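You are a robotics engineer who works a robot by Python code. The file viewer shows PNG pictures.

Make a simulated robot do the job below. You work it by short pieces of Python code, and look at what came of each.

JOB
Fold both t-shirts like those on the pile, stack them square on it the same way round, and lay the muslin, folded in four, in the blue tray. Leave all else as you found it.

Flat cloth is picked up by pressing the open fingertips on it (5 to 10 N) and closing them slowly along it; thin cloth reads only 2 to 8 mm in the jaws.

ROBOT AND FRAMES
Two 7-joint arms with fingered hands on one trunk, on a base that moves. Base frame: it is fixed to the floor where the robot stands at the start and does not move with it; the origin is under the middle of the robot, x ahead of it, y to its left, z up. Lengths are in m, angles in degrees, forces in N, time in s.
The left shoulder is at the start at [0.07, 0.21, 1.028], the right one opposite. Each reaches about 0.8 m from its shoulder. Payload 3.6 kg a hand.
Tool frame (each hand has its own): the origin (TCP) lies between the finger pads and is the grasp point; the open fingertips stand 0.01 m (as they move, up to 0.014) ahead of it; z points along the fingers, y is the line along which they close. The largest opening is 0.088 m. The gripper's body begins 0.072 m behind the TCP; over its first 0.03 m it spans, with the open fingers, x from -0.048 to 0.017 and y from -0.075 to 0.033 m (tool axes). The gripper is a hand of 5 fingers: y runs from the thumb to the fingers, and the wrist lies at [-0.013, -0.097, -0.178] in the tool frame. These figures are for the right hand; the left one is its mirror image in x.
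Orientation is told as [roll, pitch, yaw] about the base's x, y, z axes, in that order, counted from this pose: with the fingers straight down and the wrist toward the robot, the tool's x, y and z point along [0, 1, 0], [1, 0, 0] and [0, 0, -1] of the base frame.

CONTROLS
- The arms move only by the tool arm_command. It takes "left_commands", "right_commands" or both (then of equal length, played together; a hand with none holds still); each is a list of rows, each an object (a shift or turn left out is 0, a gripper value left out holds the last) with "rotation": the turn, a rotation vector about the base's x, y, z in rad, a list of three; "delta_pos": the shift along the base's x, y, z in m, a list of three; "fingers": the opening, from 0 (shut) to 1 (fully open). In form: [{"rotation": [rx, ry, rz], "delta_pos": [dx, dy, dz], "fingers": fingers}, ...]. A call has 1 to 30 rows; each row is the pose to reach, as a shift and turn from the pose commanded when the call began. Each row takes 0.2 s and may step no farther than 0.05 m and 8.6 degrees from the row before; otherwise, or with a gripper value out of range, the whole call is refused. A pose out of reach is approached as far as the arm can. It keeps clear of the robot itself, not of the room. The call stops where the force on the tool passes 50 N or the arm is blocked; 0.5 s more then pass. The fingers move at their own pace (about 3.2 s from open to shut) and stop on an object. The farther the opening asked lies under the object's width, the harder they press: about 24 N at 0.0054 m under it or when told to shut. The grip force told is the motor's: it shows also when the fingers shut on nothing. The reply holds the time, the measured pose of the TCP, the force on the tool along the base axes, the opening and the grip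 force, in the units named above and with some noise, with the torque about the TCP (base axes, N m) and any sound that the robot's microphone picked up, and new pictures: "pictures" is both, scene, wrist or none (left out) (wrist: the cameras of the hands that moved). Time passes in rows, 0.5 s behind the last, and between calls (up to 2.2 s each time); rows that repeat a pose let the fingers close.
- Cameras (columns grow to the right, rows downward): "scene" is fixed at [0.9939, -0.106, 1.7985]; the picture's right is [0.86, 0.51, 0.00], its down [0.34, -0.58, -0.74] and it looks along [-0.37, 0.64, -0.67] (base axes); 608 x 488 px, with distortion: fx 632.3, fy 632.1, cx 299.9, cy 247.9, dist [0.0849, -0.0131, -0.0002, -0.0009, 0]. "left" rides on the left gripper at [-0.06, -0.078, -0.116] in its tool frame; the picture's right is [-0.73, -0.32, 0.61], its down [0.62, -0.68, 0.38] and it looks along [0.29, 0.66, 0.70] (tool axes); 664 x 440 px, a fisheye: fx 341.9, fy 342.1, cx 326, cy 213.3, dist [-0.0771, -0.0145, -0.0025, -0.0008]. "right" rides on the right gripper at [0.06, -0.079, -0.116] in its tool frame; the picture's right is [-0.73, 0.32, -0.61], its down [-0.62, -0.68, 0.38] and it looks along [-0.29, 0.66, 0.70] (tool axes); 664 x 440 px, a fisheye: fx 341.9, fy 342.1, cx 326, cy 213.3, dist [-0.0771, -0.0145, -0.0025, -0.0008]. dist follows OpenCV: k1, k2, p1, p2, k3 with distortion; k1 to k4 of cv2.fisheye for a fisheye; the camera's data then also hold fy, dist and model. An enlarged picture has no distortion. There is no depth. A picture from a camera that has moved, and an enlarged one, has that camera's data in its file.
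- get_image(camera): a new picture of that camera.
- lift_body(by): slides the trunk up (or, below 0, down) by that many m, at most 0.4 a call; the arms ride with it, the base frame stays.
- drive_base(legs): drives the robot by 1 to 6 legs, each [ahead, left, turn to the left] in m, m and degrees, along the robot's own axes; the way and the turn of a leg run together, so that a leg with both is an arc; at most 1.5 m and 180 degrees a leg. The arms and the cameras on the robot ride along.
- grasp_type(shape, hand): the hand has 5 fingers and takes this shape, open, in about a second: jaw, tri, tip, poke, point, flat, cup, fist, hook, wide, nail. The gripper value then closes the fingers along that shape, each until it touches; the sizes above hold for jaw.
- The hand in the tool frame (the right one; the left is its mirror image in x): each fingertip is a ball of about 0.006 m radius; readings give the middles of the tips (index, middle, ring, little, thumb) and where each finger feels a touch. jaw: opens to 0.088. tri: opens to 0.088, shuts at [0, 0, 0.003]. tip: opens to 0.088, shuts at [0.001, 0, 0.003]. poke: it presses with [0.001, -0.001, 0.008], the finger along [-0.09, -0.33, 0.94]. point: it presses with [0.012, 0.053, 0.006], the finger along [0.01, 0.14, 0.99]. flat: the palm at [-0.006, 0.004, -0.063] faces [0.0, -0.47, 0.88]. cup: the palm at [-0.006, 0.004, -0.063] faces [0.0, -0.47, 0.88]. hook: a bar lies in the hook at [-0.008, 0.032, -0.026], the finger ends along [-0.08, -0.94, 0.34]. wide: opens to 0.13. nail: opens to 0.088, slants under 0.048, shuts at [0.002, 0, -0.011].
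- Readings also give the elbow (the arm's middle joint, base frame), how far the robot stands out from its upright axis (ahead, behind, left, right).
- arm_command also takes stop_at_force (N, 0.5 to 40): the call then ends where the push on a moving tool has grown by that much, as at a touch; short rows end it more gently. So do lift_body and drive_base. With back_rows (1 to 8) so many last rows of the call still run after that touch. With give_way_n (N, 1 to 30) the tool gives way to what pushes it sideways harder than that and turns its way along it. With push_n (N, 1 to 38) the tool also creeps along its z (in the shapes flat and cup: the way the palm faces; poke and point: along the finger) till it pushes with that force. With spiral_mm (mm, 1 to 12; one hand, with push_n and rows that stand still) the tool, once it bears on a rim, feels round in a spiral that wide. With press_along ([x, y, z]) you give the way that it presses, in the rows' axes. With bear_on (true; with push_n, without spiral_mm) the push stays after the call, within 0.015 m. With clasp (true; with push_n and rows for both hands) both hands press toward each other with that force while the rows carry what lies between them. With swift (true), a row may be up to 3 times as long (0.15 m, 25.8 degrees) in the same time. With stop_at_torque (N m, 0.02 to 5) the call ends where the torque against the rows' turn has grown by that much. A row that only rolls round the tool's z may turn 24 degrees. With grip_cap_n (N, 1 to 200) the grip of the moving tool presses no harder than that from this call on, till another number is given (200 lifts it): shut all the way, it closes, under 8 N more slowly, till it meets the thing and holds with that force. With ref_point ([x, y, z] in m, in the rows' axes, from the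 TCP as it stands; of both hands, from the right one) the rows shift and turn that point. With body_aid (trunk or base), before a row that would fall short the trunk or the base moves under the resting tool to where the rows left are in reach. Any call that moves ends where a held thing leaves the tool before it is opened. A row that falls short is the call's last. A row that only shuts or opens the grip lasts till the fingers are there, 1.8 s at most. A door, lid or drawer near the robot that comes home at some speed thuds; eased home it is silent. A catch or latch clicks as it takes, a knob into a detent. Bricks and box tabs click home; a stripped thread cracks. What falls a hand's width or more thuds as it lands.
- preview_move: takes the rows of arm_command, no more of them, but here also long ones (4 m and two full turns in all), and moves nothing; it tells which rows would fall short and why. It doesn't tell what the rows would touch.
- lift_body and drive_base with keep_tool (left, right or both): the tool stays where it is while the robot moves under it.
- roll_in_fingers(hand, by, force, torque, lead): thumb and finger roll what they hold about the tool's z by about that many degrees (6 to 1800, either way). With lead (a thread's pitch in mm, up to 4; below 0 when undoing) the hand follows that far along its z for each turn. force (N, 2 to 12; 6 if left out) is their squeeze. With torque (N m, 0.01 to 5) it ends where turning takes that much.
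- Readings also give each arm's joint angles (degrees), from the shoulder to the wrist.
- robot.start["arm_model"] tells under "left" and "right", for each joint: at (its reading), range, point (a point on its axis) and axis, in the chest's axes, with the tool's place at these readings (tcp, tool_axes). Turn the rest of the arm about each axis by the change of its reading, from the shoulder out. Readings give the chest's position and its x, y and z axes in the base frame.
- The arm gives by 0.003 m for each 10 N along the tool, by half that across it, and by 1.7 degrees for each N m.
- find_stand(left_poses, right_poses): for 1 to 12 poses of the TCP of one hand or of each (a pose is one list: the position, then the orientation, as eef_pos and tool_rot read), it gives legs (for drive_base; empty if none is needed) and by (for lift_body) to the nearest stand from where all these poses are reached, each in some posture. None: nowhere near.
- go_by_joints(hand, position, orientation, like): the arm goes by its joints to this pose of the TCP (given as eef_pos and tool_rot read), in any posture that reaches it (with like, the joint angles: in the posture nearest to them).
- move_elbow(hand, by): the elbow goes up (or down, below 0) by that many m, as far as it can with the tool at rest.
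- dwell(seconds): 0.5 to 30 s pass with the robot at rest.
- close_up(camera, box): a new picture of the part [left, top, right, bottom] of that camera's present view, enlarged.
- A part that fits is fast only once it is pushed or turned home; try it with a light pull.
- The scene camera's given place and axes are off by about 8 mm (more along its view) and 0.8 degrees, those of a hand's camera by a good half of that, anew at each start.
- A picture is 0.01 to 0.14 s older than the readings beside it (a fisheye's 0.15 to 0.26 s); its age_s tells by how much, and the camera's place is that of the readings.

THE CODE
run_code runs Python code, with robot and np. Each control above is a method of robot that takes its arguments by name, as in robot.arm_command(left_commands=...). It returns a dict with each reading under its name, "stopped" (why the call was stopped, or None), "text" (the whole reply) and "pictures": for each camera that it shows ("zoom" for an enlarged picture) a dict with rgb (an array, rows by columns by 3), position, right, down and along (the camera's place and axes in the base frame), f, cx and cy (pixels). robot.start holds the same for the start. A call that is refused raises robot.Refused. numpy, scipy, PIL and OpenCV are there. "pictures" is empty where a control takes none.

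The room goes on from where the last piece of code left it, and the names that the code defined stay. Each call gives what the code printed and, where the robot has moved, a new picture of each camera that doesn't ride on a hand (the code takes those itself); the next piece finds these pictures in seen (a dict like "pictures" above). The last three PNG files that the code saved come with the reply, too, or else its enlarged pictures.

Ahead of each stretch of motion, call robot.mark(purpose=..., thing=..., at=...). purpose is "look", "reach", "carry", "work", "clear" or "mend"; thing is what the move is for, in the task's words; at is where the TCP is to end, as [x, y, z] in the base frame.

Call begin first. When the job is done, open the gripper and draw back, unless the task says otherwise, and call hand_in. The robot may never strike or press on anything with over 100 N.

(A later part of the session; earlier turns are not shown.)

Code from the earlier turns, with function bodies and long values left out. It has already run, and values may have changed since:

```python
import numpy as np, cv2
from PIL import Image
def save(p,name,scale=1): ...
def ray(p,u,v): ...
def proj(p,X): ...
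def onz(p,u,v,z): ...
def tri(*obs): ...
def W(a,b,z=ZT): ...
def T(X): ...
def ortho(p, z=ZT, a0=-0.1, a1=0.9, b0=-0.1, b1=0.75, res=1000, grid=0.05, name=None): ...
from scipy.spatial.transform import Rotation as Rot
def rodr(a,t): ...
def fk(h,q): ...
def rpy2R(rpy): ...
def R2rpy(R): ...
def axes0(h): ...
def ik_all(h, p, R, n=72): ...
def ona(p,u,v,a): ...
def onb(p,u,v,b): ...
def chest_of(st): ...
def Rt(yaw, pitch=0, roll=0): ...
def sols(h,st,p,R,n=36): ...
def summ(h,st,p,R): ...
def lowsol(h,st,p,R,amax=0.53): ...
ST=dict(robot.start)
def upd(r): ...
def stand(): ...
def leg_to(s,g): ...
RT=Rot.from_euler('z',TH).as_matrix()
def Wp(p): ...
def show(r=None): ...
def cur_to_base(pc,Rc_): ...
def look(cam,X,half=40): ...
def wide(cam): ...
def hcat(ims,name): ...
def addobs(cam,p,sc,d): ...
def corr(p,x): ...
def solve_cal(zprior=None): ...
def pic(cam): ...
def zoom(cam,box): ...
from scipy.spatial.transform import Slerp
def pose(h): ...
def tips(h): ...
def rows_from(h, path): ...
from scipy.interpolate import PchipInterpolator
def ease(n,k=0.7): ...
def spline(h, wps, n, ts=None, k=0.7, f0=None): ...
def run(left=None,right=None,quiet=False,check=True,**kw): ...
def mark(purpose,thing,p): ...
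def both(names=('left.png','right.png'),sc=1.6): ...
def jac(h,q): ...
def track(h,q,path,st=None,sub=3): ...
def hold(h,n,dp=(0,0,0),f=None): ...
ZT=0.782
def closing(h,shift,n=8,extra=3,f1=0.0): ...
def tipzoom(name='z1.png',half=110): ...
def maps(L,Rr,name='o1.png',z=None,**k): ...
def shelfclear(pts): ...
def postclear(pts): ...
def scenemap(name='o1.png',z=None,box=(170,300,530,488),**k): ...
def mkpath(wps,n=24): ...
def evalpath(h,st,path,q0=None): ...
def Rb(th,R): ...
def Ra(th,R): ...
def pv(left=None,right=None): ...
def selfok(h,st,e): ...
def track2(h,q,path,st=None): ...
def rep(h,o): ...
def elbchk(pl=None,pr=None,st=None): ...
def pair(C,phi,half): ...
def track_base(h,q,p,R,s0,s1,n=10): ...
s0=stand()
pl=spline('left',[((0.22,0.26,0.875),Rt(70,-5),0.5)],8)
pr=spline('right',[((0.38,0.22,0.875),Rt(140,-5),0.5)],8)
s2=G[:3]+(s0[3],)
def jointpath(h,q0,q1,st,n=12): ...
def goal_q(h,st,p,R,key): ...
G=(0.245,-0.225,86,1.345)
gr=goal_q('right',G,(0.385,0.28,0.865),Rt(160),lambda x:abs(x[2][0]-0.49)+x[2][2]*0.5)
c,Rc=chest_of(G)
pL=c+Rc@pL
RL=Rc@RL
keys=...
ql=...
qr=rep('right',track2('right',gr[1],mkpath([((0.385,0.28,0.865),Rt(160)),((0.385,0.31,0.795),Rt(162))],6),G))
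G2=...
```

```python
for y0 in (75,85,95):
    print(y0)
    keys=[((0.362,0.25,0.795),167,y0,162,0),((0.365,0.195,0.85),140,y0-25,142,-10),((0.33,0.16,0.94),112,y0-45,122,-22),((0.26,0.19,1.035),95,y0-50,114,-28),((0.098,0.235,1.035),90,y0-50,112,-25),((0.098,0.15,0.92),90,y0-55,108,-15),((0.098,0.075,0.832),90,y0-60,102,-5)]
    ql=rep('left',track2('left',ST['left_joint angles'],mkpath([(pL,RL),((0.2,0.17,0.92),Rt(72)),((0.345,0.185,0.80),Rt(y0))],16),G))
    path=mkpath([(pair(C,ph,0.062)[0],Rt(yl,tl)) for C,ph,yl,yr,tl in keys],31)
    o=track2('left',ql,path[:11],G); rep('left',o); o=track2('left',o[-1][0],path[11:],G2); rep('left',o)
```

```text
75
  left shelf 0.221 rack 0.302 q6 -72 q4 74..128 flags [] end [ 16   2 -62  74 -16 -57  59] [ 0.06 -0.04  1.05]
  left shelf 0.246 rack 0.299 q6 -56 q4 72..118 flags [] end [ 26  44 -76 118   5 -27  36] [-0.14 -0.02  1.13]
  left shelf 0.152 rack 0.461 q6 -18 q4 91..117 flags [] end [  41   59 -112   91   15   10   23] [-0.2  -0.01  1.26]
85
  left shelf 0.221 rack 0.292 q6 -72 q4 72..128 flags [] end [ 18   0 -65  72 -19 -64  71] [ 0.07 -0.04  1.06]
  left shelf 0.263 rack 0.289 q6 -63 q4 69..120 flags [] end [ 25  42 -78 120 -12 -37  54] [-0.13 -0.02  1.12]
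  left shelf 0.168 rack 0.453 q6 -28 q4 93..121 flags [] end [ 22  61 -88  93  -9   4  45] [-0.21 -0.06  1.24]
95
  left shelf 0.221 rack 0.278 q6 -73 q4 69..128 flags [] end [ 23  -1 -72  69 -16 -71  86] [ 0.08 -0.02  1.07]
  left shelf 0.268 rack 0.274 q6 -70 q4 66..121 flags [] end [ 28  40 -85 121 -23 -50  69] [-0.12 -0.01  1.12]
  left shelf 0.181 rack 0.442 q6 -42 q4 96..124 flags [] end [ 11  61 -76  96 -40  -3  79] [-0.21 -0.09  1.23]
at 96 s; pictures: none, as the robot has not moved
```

```python
mark('reach','folded orange t-shirt',(0.385,0.245,0.865))
r=upd(robot.drive_base(legs=[leg_to(stand(),G[:3])])); 
r=upd(robot.lift_body(by=round(G[3]-stand()[3],3))); show(r)
def gojoints(h,p,R,q):
    r=upd(robot.go_by_joints(hand=h,position=[float(x) for x in Wp(p)],orientation=[float(x) for x in R2rpy(RT@R)],like=[float(x) for x in q])); show(r); return r
pg=(0.39,0.245,0.865); gr=goal_q('right',stand(),pg,Rt(152),lambda x:abs(x[2][0]-0.50)+x[2][2]*0.5); print(np.round(gr[1]),gr[2])
o=jointpath('right',ST['right_joint angles'],gr[1],stand())
if min(shelfclear(x[1]) for x in o)>0.085 and min(postclear(x[1]) for x in o)>0.085:
    gojoints('right',pg,Rt(152),gr[1])
    pl=spline('left',[((0.12,0.17,0.93),Rt(74),0.4),((0.27,0.13,0.875),Rt(82),0.45)],13); elbchk(pl)
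    mark('reach','folded orange t-shirt',(0.27,0.13,0.875))
    r=run(left=pl)
    L,Rr=both(); maps(L,Rr,a0=0.12,a1=0.47,b0=0.1,b1=0.40,res=2000,z=ZT+0.012)
```

```text
stopped: None t 100.3
left [-0.0913  0.197   0.9631] [-0.3 -8.  69.2] F [-0.1  0.8 -0.5] w 0.025 g 0.1 elb [-0.25 -0.15  1.27] q [-41  75   6 116  41 -21  26]
right [0.0146 0.0945 0.9617] [  0.5  -8.1 152.1] F [ 1.4 -0.8 -0.2] w 0.0231 g 0.0 elb [0.42 0.04 1.12] q [ 42  -5 -91  93  18 -56  36]
stand [ 0.249 -0.223 85.8    1.345] out [0.44, 0.27, 0.58, 0.27]
[ 12.   7. -10.  83.  40. -74. -61.] [ 0.50224912 -0.08099169  1.0521372 ]
right joint path tcp [[0.02, 0.09, 0.96], [0.05, 0.15, 0.97], [0.1, 0.2, 0.97], [0.17, 0.24, 0.95], [0.25, 0.26, 0.92], [0.34, 0.25, 0.88]]
  right shelf 0.108 rack 0.122 q6 -74 q4 83..93 flags [] end [ 12   7 -10  83  40 -74 -61] [ 0.5  -0.08  1.05]
stopped: None t 102.5
left [-0.091   0.1975  0.963 ] [-0.3 -8.  69.2] F [-0.   0.9 -0.8] w 0.025 g 0.0 elb [-0.25 -0.14  1.27] q [-41  75   5 116  41 -20  26]
right [0.3897 0.2451 0.8649] [ 3.00e-01 -1.00e-01  1.52e+02] F [ 0.7 -0.5 -0.1] w 0.0231 g 0.0 elb [ 0.54 -0.08  1.06] q [ 14  15 -20  83  48 -68 -54]
stand [ 0.249 -0.223 85.8    1.345] out [0.54, 0.27, 0.58, 0.34]
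  left shelf 0.214 rack 0.371 q6 -72 q4 109..126 flags [] end [ -6   9 -45 109 -24 -71  45] [ 0.02 -0.15  1.04]
stopped: None t 106.4
left [0.2692 0.1301 0.8753] [ 0.1  0.2 81.6] F [ 0.2  0.4 -0.1] w 0.0386 g 0.2 elb [ 0.02 -0.15  1.04] q [ -6   9 -46 110 -24 -71  45]
right [0.3907 0.2449 0.865 ] [2.00e-01 1.00e-01 1.52e+02] F [ 1.  -0.7  0.1] w 0.0231 g 0.1 elb [ 0.54 -0.08  1.06] q [ 14  15 -20  83  48 -68 -54]
stand [ 0.249 -0.223 85.8    1.346] out [0.54, 0.27, 0.3, 0.35]
at 106 s; pictures: scene, left.png, right.png, o1.png
```

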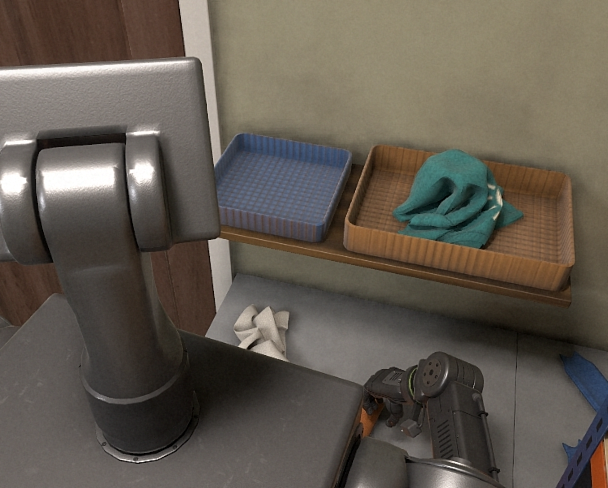

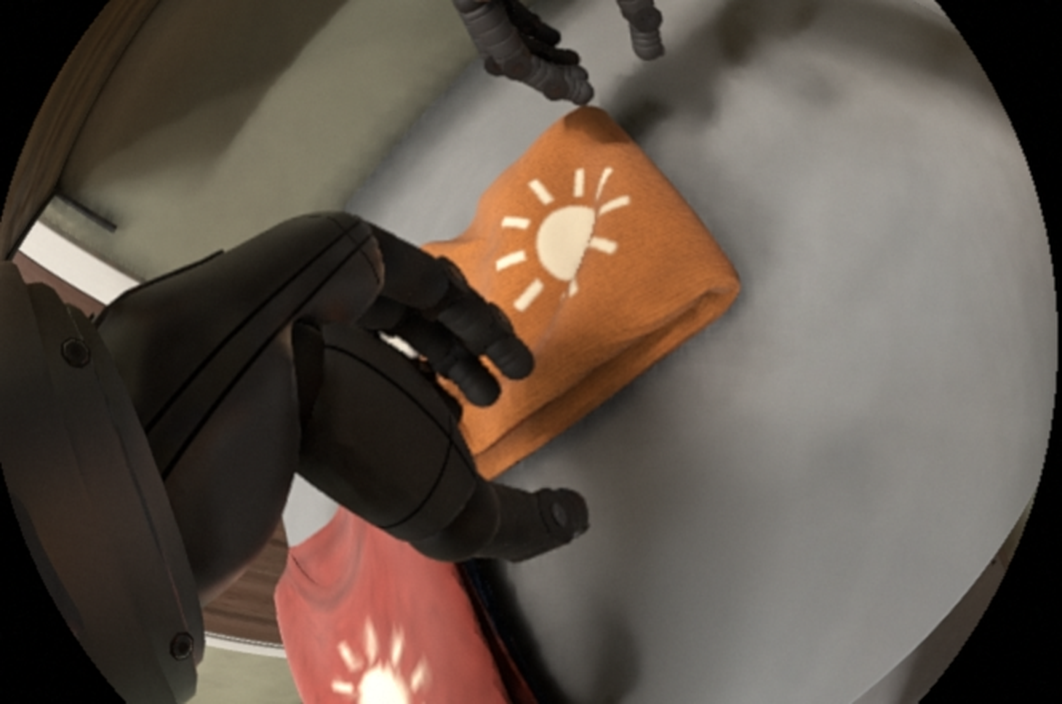

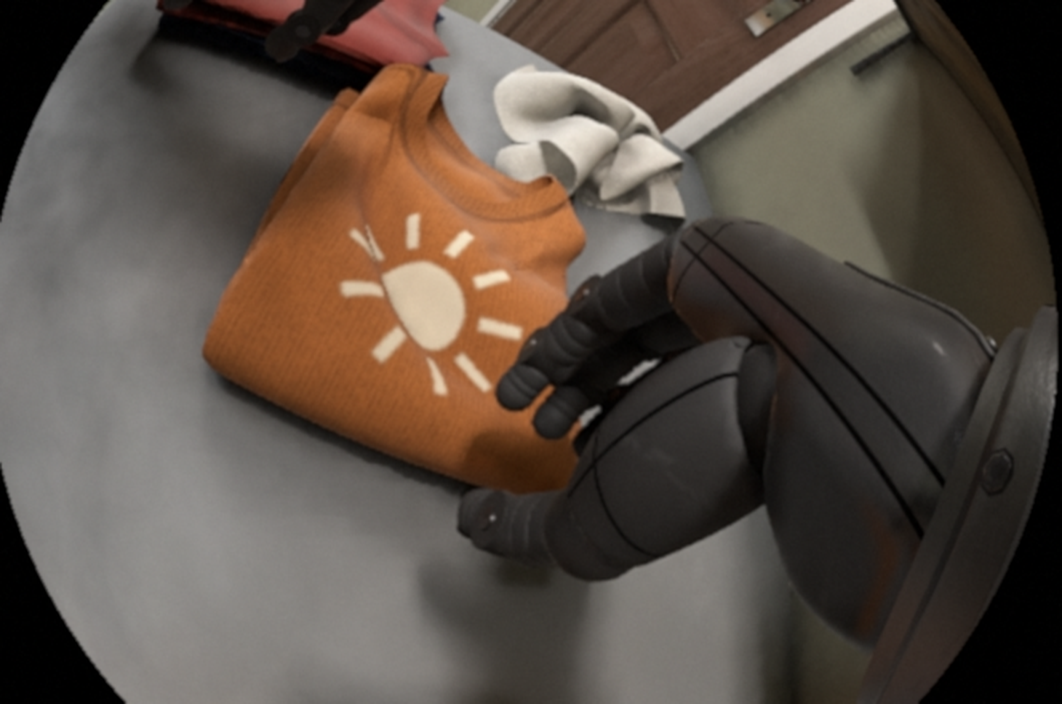

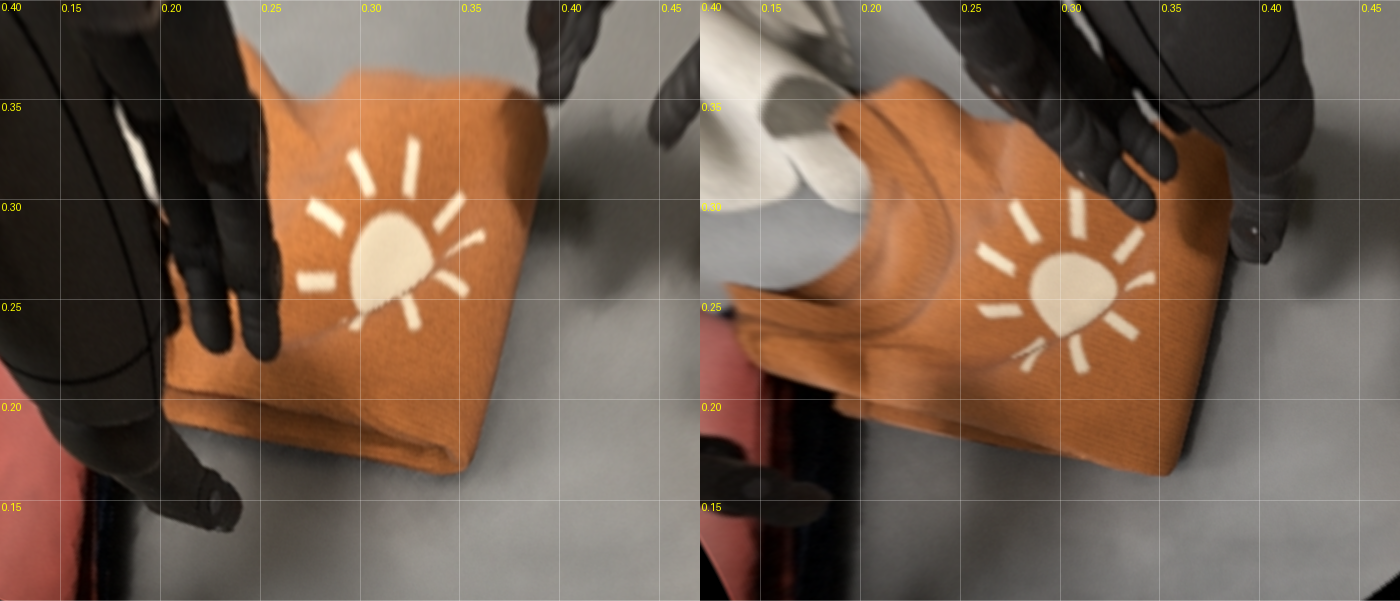

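```python
mark('reach','folded orange t-shirt',(0.378,0.303,0.797))
pl=spline('left',[((0.328,0.168,0.845),Rt(85,-7),0.45),((0.336,0.175,0.812),Rt(85,-8),0.45)],9)
pr=spline('right',[((0.380,0.295,0.845),Rt(160,-7),0.45),((0.378,0.303,0.812),Rt(162,-8),0.45)],9)
elbchk(pl,pr)
r=run(left=pl,right=pr)
r=run(left=hold('left',7,(0,0,-0.007)),right=hold('right',7,(0,0,-0.007)),push_n=6,check=False)
print(np.round(tips('left'),4),np.round(tips('right'),4))
tipzoom(half=150)
```

```text
left shelf 0.271 rack 0.302 q6 -72 q4 79..108 flags [] end [ 12   4 -64  79 -31 -63  75] [ 0.06 -0.07  1.05]
  right shelf 0.109 rack 0.090 q6 -68 q4 39..81 flags [] end [ 32   6 -18  39  64 -61 -90] [0.5  0.01 1.1 ]
stopped: None t 109.3
left [0.3363 0.1745 0.8118] [ 0.1 -8.  85.3] F [0.1 0.9 0.4] w 0.0386 g 0.0 elb [ 0.08 -0.11  1.04] q [  3  -2 -52  80 -40 -58  65]
right [0.3773 0.3028 0.8116] [  0.   -8.  162.2] F [ 1.7 -0.7 -0.2] w 0.0367 g 0.1 elb [0.5  0.01 1.1 ] q [ 32   7 -20  42  66 -61 -89]
stand [ 0.249 -0.223 85.8    1.345] out [0.59, 0.27, 0.27, 0.3]
stopped: None t 111.1
left [0.3363 0.1761 0.7945] [ 0.1 -8.2 85.2] F [ 0.1 -0.2  2.9] w 0.0391 g 0.1 elb [ 0.08 -0.1   1.04] q [  4  -2 -51  75 -41 -55  68]
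right [0.3759 0.3029 0.7967] [  0.   -8.1 162.2] F [ 1.4 -0.8  1.2] w 0.0388 g 0.0 elb [0.5  0.02 1.11] q [ 34   5 -19  33  67 -59 -95]
stand [ 0.249 -0.223 85.8    1.345] out [0.59, 0.27, 0.27, 0.29]
[[0.3439 0.2011 0.7942]
 [0.3291 0.2015 0.7954]
 [0.3146 0.2025 0.798 ]
 [0.3021 0.2039 0.809 ]
 [0.3343 0.1502 0.7891]] [[0.3494 0.3062 0.7973]
 [0.3536 0.3211 0.7983]
 [0.3582 0.3323 0.8005]
 [0.3616 0.3449 0.8107]
 [0.4003 0.2955 0.7895]]
at 112 s; pictures: scene, z1.png
```

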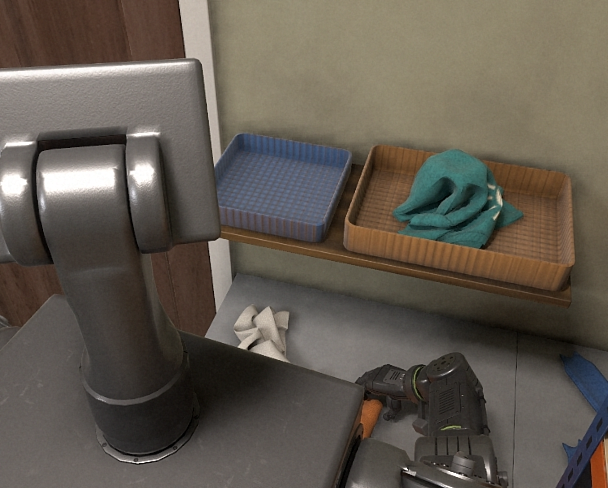

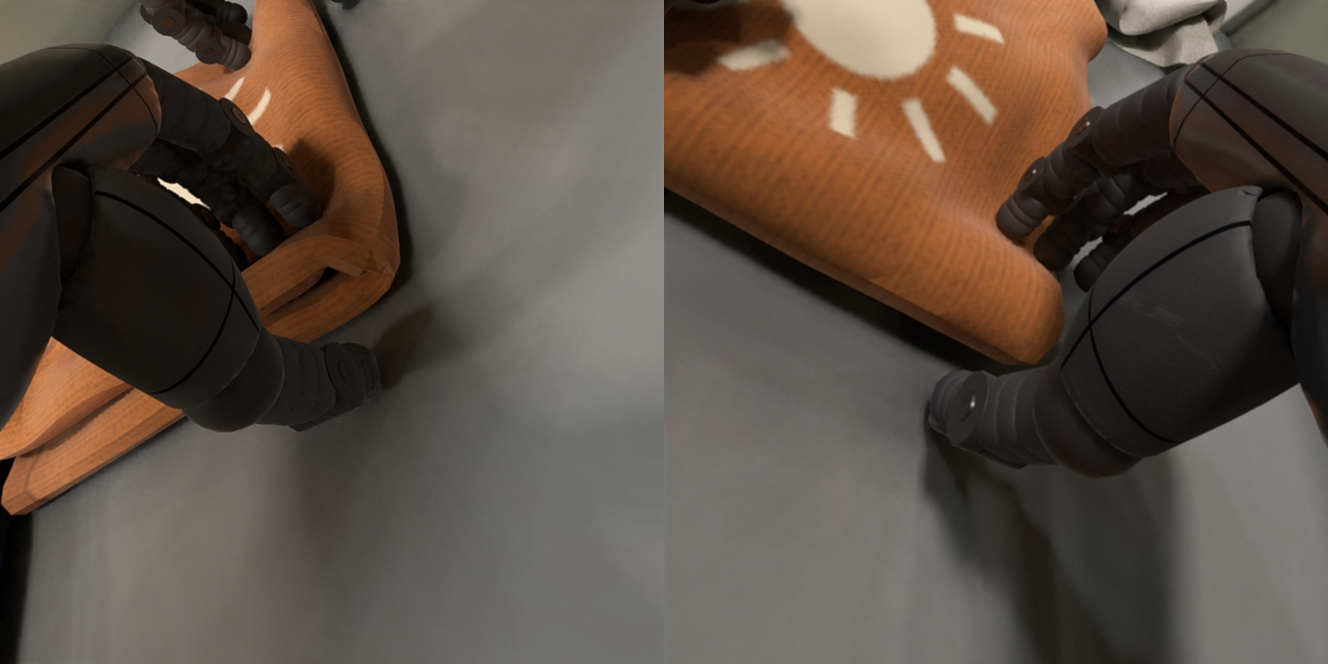

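```python
mark('carry','folded orange t-shirt',(0.385,0.27,0.84))
r=run(left=hold('left',3)+closing('left',(0.001,0.011,0),n=8),right=hold('right',3)+closing('right',(-0.010,0.003,0),n=8),push_n=5,check=False)
pL,RL=pose('left'); pR,RR=pose('right'); HALF=np.linalg.norm((pR-pL)[:2])/2; C0=(pL+pR)/2; PH0=np.degrees(np.arctan2(*(pR-pL)[1::-1]))+90; print(HALF,C0,PH0)
def pairpath(keys,n,ts=None,k=0.7,half=None):
    # keys: (C,phi,yawL,yawR,tiltL,tiltR[,half])
    pL,RL=pose('left'); pR,RR=pose('right'); h0=np.linalg.norm((pR-pL)[:2])/2; ph0=np.degrees(np.arctan2(*(pR-pL)[1::-1]))+90
    X=np.array([np.r_[(pL+pR)/2,ph0,h0,(pR[2]-pL[2])/2]]+[np.r_[kk[0],kk[1],(kk[6] if len(kk)>6 else (half or h0)),0] for kk in keys])
    ts=np.linspace(0,1,len(keys)+1) if ts is None else np.r_[0,ts]; t=np.clip(ease(n,k),0,1)
    Y=PchipInterpolator(ts,X)(t)
    RLs=Slerp(ts,Rot.from_matrix([RL]+[Rt(kk[2],kk[4]) for kk in keys]))(t).as_matrix(); RRs=Slerp(ts,Rot.from_matrix([RR]+[Rt(kk[3],kk[5]) for kk in keys]))(t).as_matrix()
    pl=[];pr=[]
    for i,y in enumerate(Y):
        a,b=pair(y[:3],y[3],y[4]); dz=np.array([0,0,y[5]]); pl.append((a-dz,RLs[i],None)); pr.append((b+dz,RRs[i],None))
    return pl,pr
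pl,pr=pairpath([((C0[0]+0.002,C0[1]-0.008,0.818),PH0-5,82,158,-9,-9),((C0[0]+0.006,C0[1]-0.04,0.85),PH0-20,68,145,-12,-14)],8)
elbchk(pl,pr); r=run(left=pl,right=pr)
L,Rr=both()
```

```text
stopped: None t 115.2
left [0.3373 0.1875 0.7956] [ 0.1 -8.2 85.3] F [-0.1  0.5  5.9] w 0.0092 g 24.1 elb [ 0.09 -0.1   1.04] q [  5  -3 -51  73 -40 -54  68]
right [0.3658 0.3069 0.796 ] [  0.   -8.2 162.2] F [ 0.5 -0.4  5.3] w 0.0107 g 23.6 elb [0.49 0.03 1.11] q [ 36   3 -19  29  67 -58 -97]
stand [ 0.249 -0.223 85.8    1.345] out [0.59, 0.27, 0.27, 0.28]
0.06137713336414467 [0.35155 0.2472  0.7958 ] 166.57506945252453
  left shelf 0.282 rack 0.301 q6 -62 q4 74..96 flags [] end [ 13  17 -70  96 -25 -58  65] [-0.01 -0.06  1.05]
  right shelf 0.140 rack 0.093 q6 -59 q4 30..78 flags [] end [ 10  14 -14  78  61 -55 -65] [ 0.54 -0.1   1.05]
stopped: None t 117.8
left [0.324  0.1556 0.847 ] [ -0.1 -11.9  68.2] F [-0.1  1.7 -1. ] w 0.0094 g 24.1 elb [ 0.01 -0.1   1.04] q [  4  12 -59  96 -28 -54  55]
right [0.3915 0.2582 0.8487] [ -0.3 -13.9 145.1] F [ 0.6 -1.1 -0.9] w 0.0071 g 24.9 elb [ 0.55 -0.1   1.06] q [ 10  17 -18  79  63 -52 -64]
stand [ 0.249 -0.223 85.8    1.345] out [0.54, 0.27, 0.32, 0.36]
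at 118 s; pictures: scene, left.png, right.png
```

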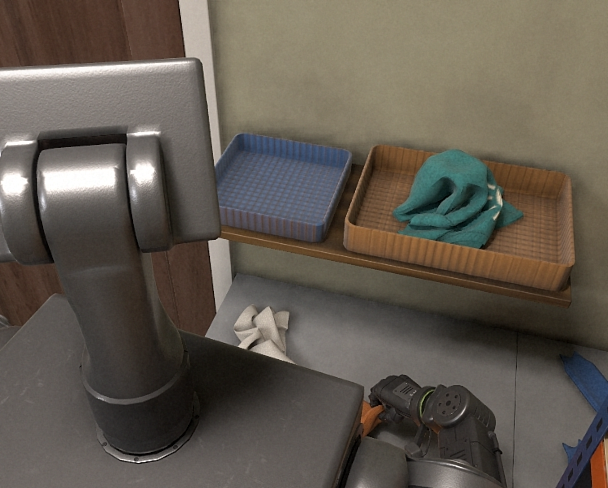

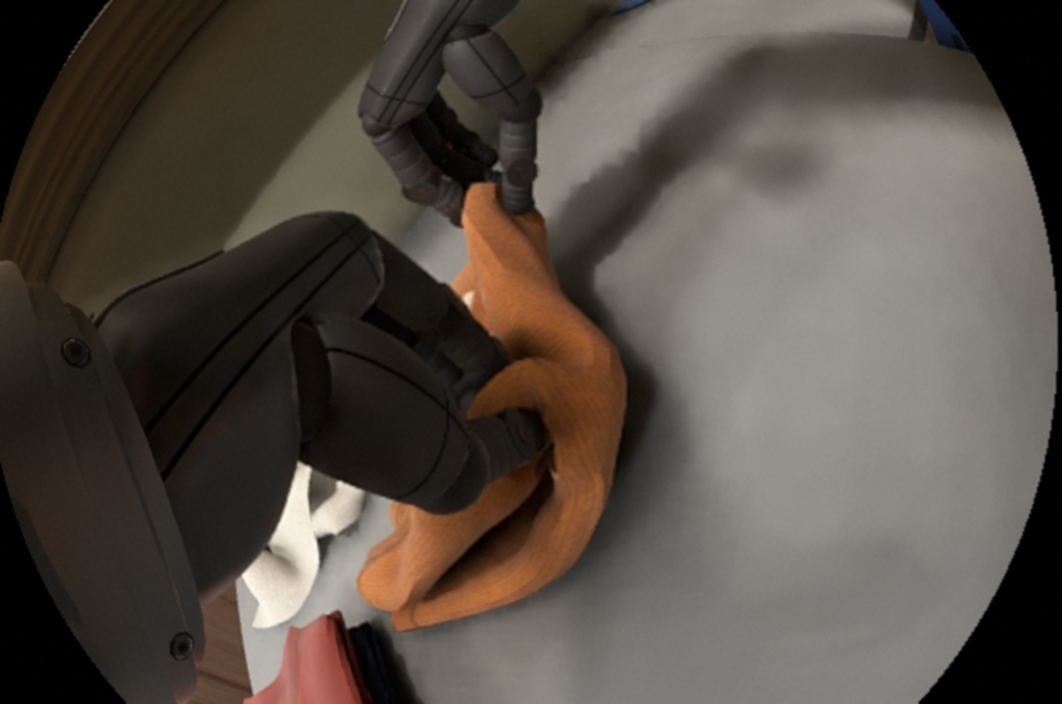

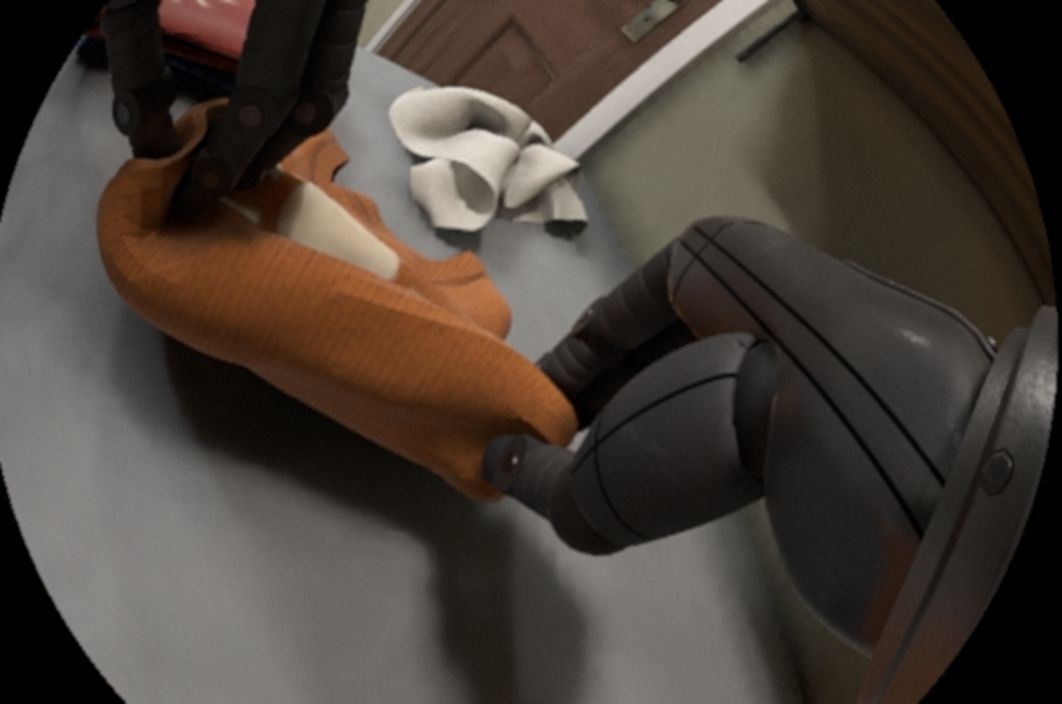

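```python
mark('carry','folded orange t-shirt',(0.34,0.19,1.03))
pl,pr=pairpath([((0.345,0.175,0.895),124,52,128,-18,-22),((0.32,0.17,0.94),108,42,118,-22,-27),((0.285,0.18,0.985),96,36,112,-25,-30)],16,half=HALF)
elbchk(pl,pr); r=run(left=pl,right=pr)
r=upd(robot.lift_body(by=0.052)); show(r)
L,Rr=both(); tipzoom(half=200)
```

```text
left shelf 0.216 rack 0.345 q6 -53 q4 97..124 flags [] end [ 24  53 -67 124   8 -25  39] [-0.18 -0.03  1.16]
  right shelf 0.181 rack 0.079 q6 -51 q4 80..125 flags [] end [-21   4 -14 125  16 -39 -18] [ 0.48 -0.25  1.05]
stopped: None t 122.7
left [0.2233 0.1734 0.9859] [ -0.3 -25.2  36.1] F [ 0.4  0.9 -2.5] w 0.0092 g 24.4 elb [-0.18 -0.03  1.16] q [ 23  53 -66 124   8 -26  38]
right [0.3454 0.1866 0.9842] [  0.3 -29.9 111.6] F [ 2.1 -1.4 -1. ] w 0.0053 g 23.6 elb [ 0.49 -0.25  1.05] q [-21   7 -16 125  15 -38 -14]
stand [ 0.249 -0.223 85.8    1.345] out [0.45, 0.27, 0.51, 0.3]
stopped: None t 124.0
left [0.224  0.1737 1.0371] [ -0.3 -25.2  36.1] F [ 0.1  0.8 -2.7] w 0.0092 g 24.1 elb [-0.18 -0.03  1.22] q [ 24  53 -67 124   7 -26  40]
right [0.346  0.1865 1.0355] [  0.3 -29.9 111.6] F [ 1.3 -1.3 -0.5] w 0.0053 g 24.5 elb [ 0.49 -0.25  1.1 ] q [-21   7 -15 125  15 -38 -14]
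stand [ 0.249 -0.223 85.8    1.397] out [0.45, 0.27, 0.51, 0.3]
Traceback (most recent call last):
  File "code56", line 6, in <module>
    L,Rr=both(); tipzoom(half=200)
                 ~~~~~~~^^^^^^^^^^
  File "code22", line 13, in tipzoom
    zl=zoom('left',[335-half,270-half,335+half,270+half]); zr=zoom('right',[320-half,270-half,320+half,270+half])
  File "code18", line 5, in zoom
    def zoom(cam,box): return corr(robot.close_up(camera=cam,box=box)['pictures']['zoom'],CAL[cam])
                                   ~~~~~~~~~~~~~~^^^^^^^^^^^^^^^^^^^^
Refused: 470 is not a number from 0 to 440
at 125 s; pictures: scene, left.png, right.png
```

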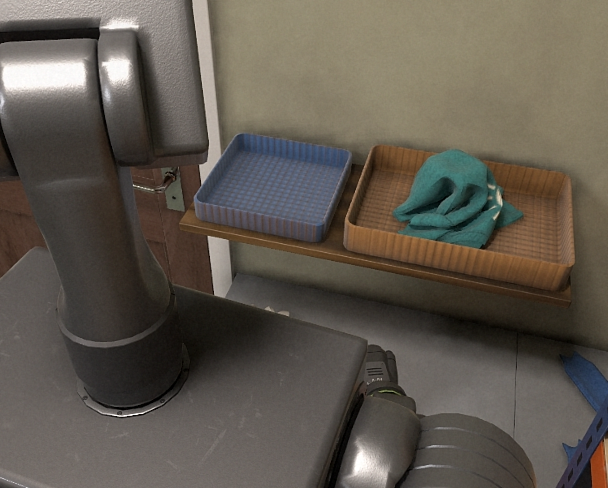

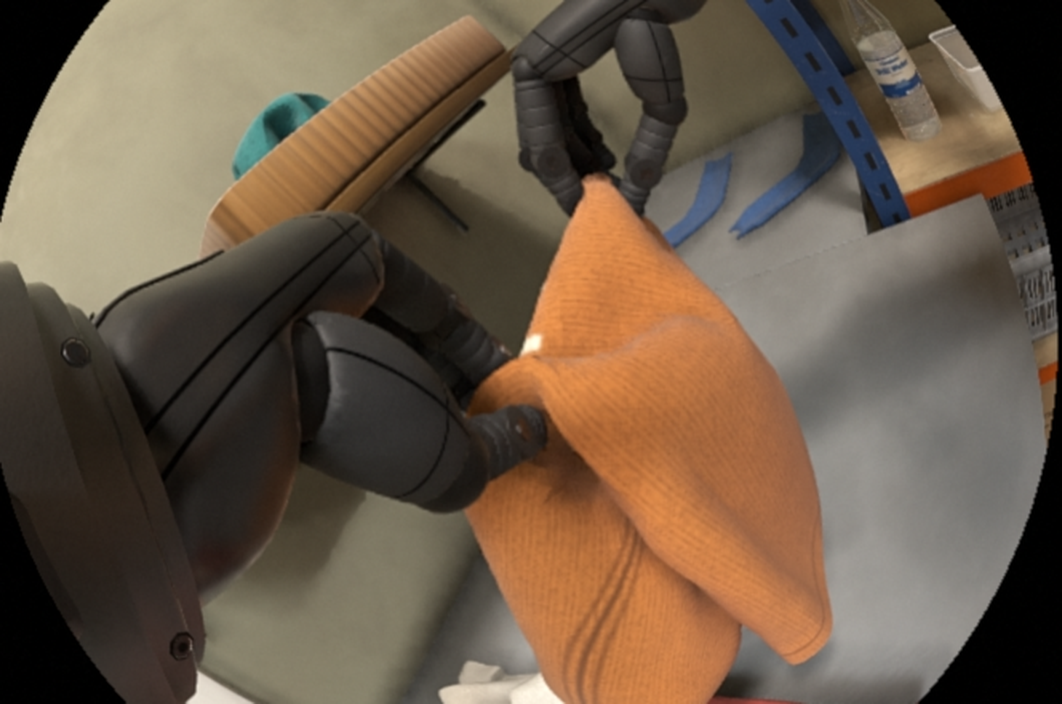

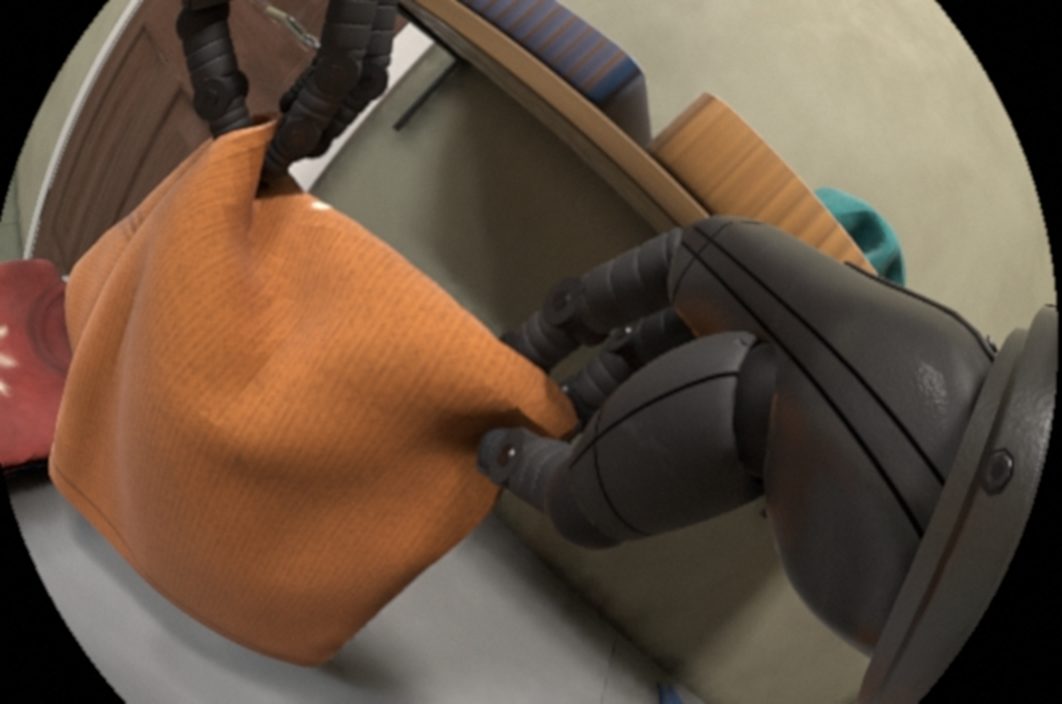

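```python
zl=zoom('left',[300,250,560,440]); zr=zoom('right',[10,100,330,430])
hcat([Image.fromarray(zl['rgb']),Image.fromarray(zr['rgb'])],'z1.png')
zl2=zoom('left',[364,140,664,440]); 
save(zl2,'z2.png',1.5)
X,e=tri((L,790/1.6,664/1.6),(Rr,50/1.6,475/1.6)); print('hem left',T(X),e)
print(T(L['position']),T(Rr['position']))
```

```text
hem left [0.2034 0.1549 0.833 ] [0.0093, 0.0093]
[0.157  0.0538 1.1086] [0.3358 0.0541 1.0964]
at 125 s; pictures: z1.png, z2.png
```

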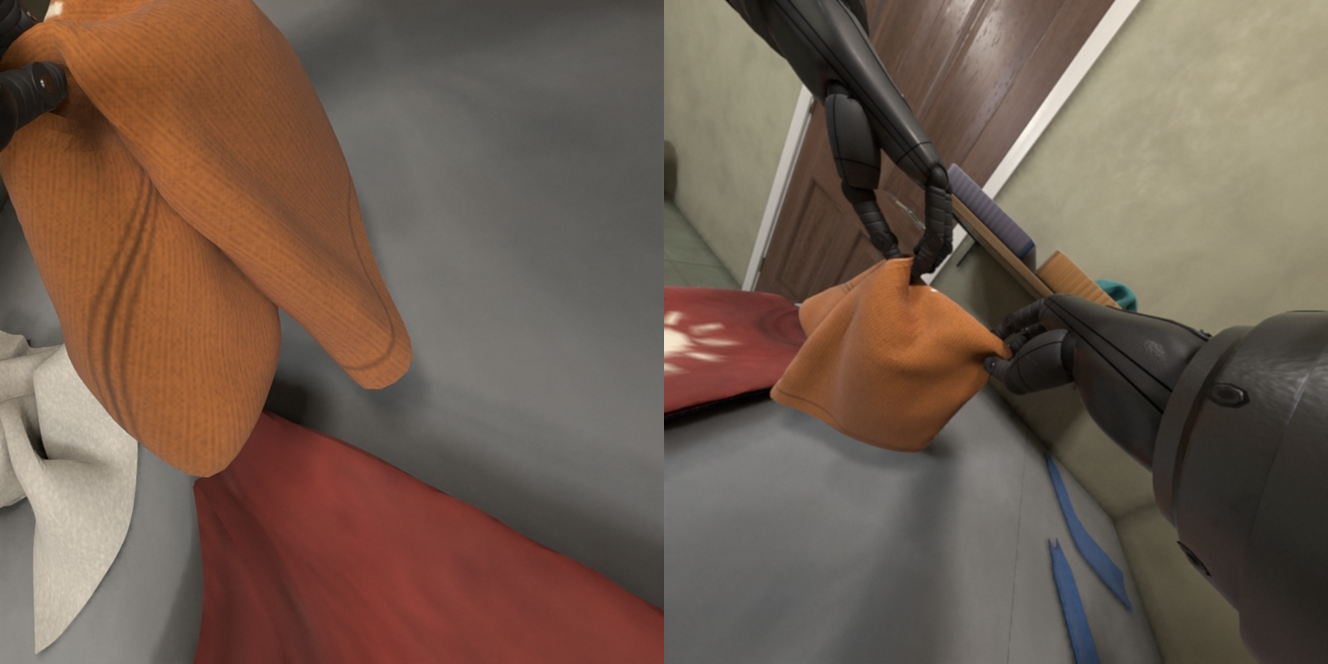

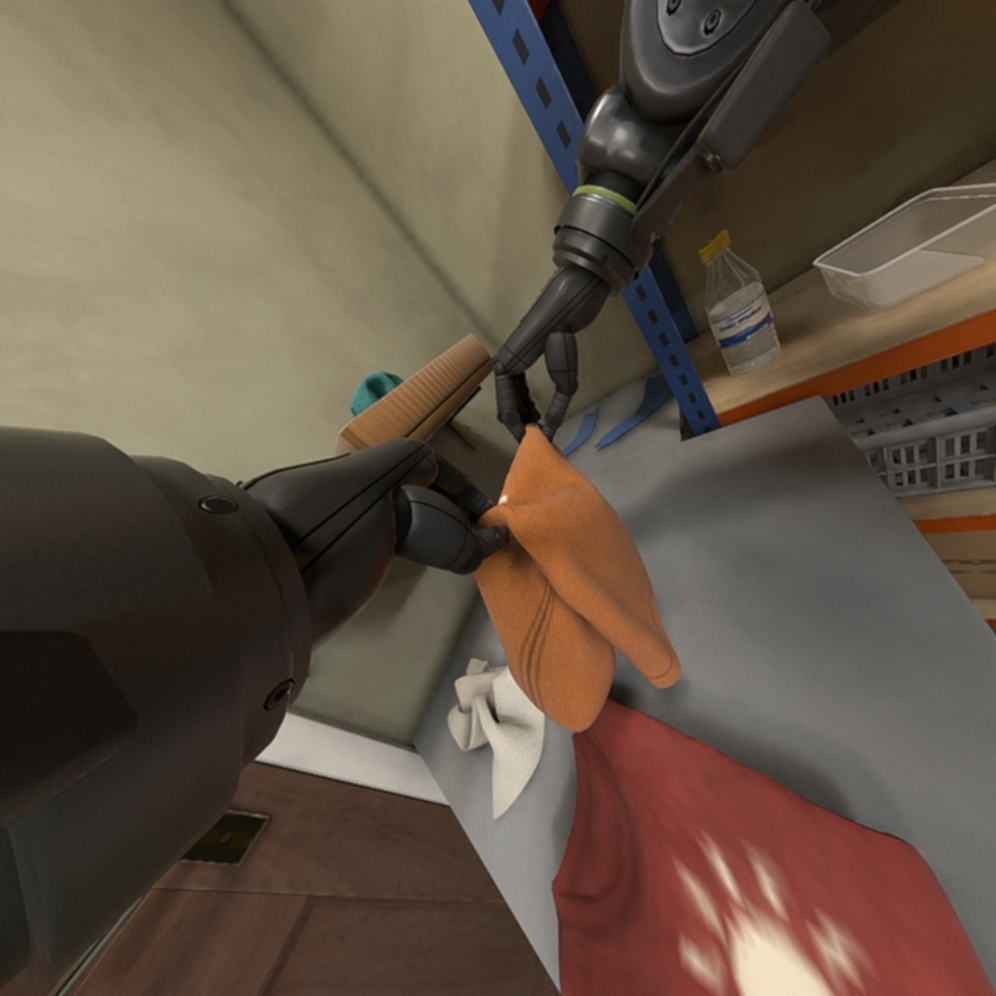

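```python
for n,(u,v) in dict(hemL=(380,388),shL=(205,476),shL2=(275,350)).items():
    print(n,[onb(zl,u,v,b).tolist() for b in (0.14,0.17,0.20)])
for n,(u,v) in dict(hemL=(770-664,397),hemR=(922-664,452),shL=(800-664,318)).items():
    print(n,[onb(zr,u,v,b).tolist() for b in (0.14,0.17,0.20)])
print([ (T(x[0]),x[1]) for x in [tri((zl,408,365),(zr,770-664,397)),tri((zl,190,472),(zr,800-664,316))]])
```

```text
hemL [[0.197, 0.14, 0.8792], [0.2109, 0.17, 0.7995], [0.2248, 0.2, 0.7197]]
shL [[0.1513, 0.14, 0.9735], [0.1494, 0.17, 0.9266], [0.1474, 0.2, 0.8796]]
shL2 [[0.1853, 0.14, 0.9501], [0.1952, 0.17, 0.895], [0.205, 0.2, 0.8399]]
hemL [[0.2132, 0.14, 0.8454], [0.1704, 0.17, 0.7577], [0.1276, 0.2, 0.67]]
hemR [[0.3556, 0.14, 0.9632], [0.3625, 0.17, 0.9166], [0.3694, 0.2, 0.8701]]
shL [[0.2049, 0.14, 0.9543], [0.1592, 0.17, 0.9047], [0.1134, 0.2, 0.8551]]
[(array([0.2137, 0.1409, 0.8468]), [0.0013, 0.0013]), (array([0.1475, 0.1831, 0.9005]), [0.008, 0.008])]
at 125 s; pictures: none, as the robot has not moved
```

```python
mark('carry','folded orange t-shirt',(0.163,0.228,1.04))
pl,pr=pairpath([((0.22,0.20,1.056),92,28,110,-20,-26),((0.103,0.232,1.045),87,18,108,-12,-20)],14,half=HALF+0.002)
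elbchk(pl,pr); print(pv(pl,pr)); r=run(left=pl,right=pr)
L,Rr=both(); 
zl=zoom('left',[300,200,560,440]); zr=zoom('right',[80,180,330,430])
hcat([Image.fromarray(zl['rgb']),Image.fromarray(zr['rgb'])],'z1.png')
```

```text
left shelf 0.128 rack 0.497 q6 -25 q4 102..124 flags [] end [ 102   62 -147  102   -2   22   68] [-0.2   0.04  1.41]
  right shelf 0.199 rack 0.128 q6 -65 q4 104..126 flags [] end [ 16   2 -57 104 -21 -65  41] [ 0.46 -0.07  1.1 ]
every row is in reach
stopped: None t 128.1
left [0.0397 0.2351 1.0454] [  0.2 -12.   17.9] F [ 0.8  0.5 -1.4] w 0.0092 g 24.2 elb [-0.21  0.04  1.41] q [ 103   63 -147  104   -4   20   69]
right [0.166  0.2285 1.0454] [ -0.3 -20.1 108.4] F [ 1.  -0.6 -1.1] w 0.0051 g 23.5 elb [ 0.44 -0.1   1.1 ] q [ 10  -1 -52 105 -23 -62  33]
stand [ 0.249 -0.223 85.8    1.397] out [0.5, 0.27, 0.55, 0.27]
at 129 s; pictures: scene, left.png, right.png, z1.png
```

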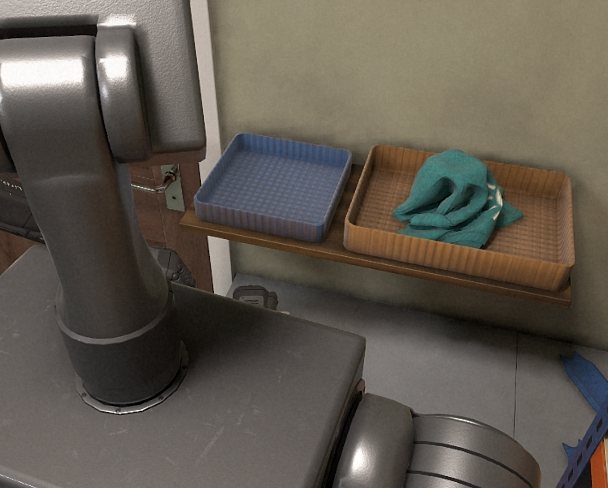

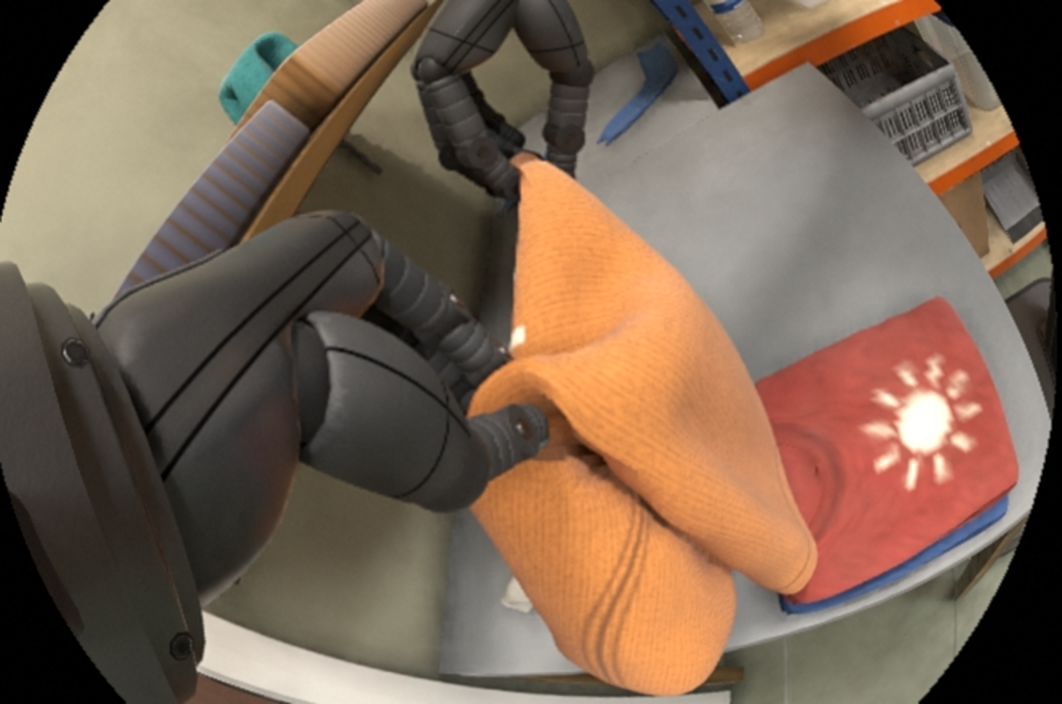

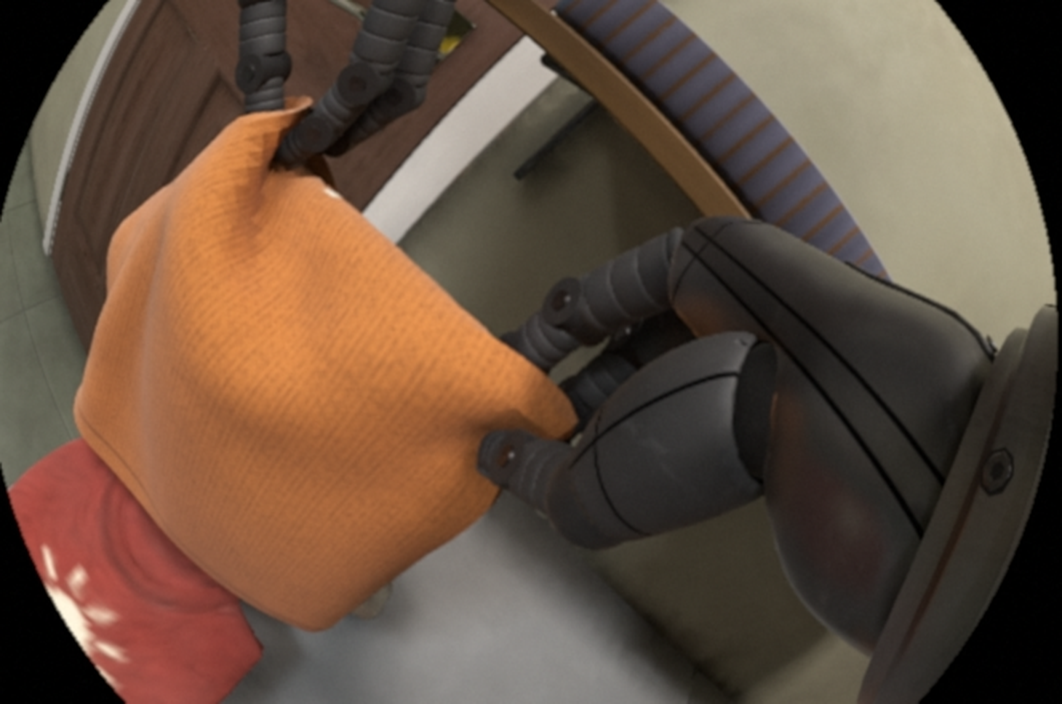

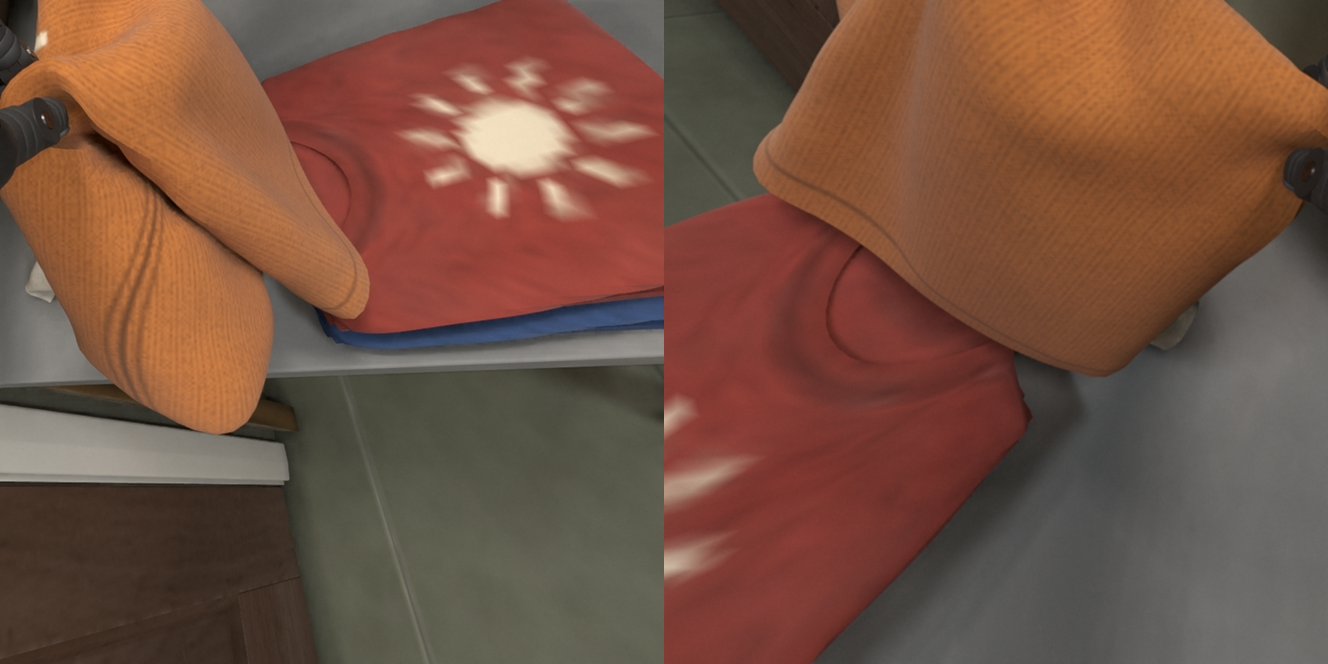

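```python
print(T(L['position']),[onb(zl,215,432,b).tolist() for b in (0.22,0.24,0.26)])
mark('mend','folded orange t-shirt',(0.04,0.235,1.05))
pl=spline('left',[((0.038,0.235,1.05),Rt(78,-32),None)],12)
elbchk(pl); print(pv(pl)); r=run(left=pl)
L,Rr=both(); 
zl=zoom('left',[300,200,560,440]); zr=zoom('right',[20,60,270,310])
hcat([Image.fromarray(zl['rgb']),Image.fromarray(zr['rgb'])],'z1.png')
```

```text
[-0.0424  0.1473  1.1428] [[-0.0372, 0.22, 0.9941], [-0.0357, 0.24, 0.9533], [-0.0341, 0.26, 0.9124]]
  left shelf 0.132 rack 0.574 q6 -42 q4 103..125 flags [] end [  1  67 -46 125 -35 -42  95] [-0.23 -0.1   1.26]
every row is in reach
stopped: None t 131.3
left [0.0371 0.2347 1.0502] [ -0.1 -31.9  77.9] F [ 0.5  2.5 -1.5] w 0.009 g 24.3 elb [-0.23 -0.08  1.27] q [  8  70 -54 126 -36 -45  98]
right [0.1658 0.2287 1.0457] [ -0.3 -20.  108.4] F [ 0.1 -0.3 -0.6] w 0.0051 g 24.0 elb [ 0.44 -0.1   1.1 ] q [ 10  -2 -52 105 -22 -63  33]
stand [ 0.249 -0.223 85.8    1.395] out [0.48, 0.27, 0.56, 0.27]
at 132 s; pictures: scene, left.png, right.png, z1.png
```

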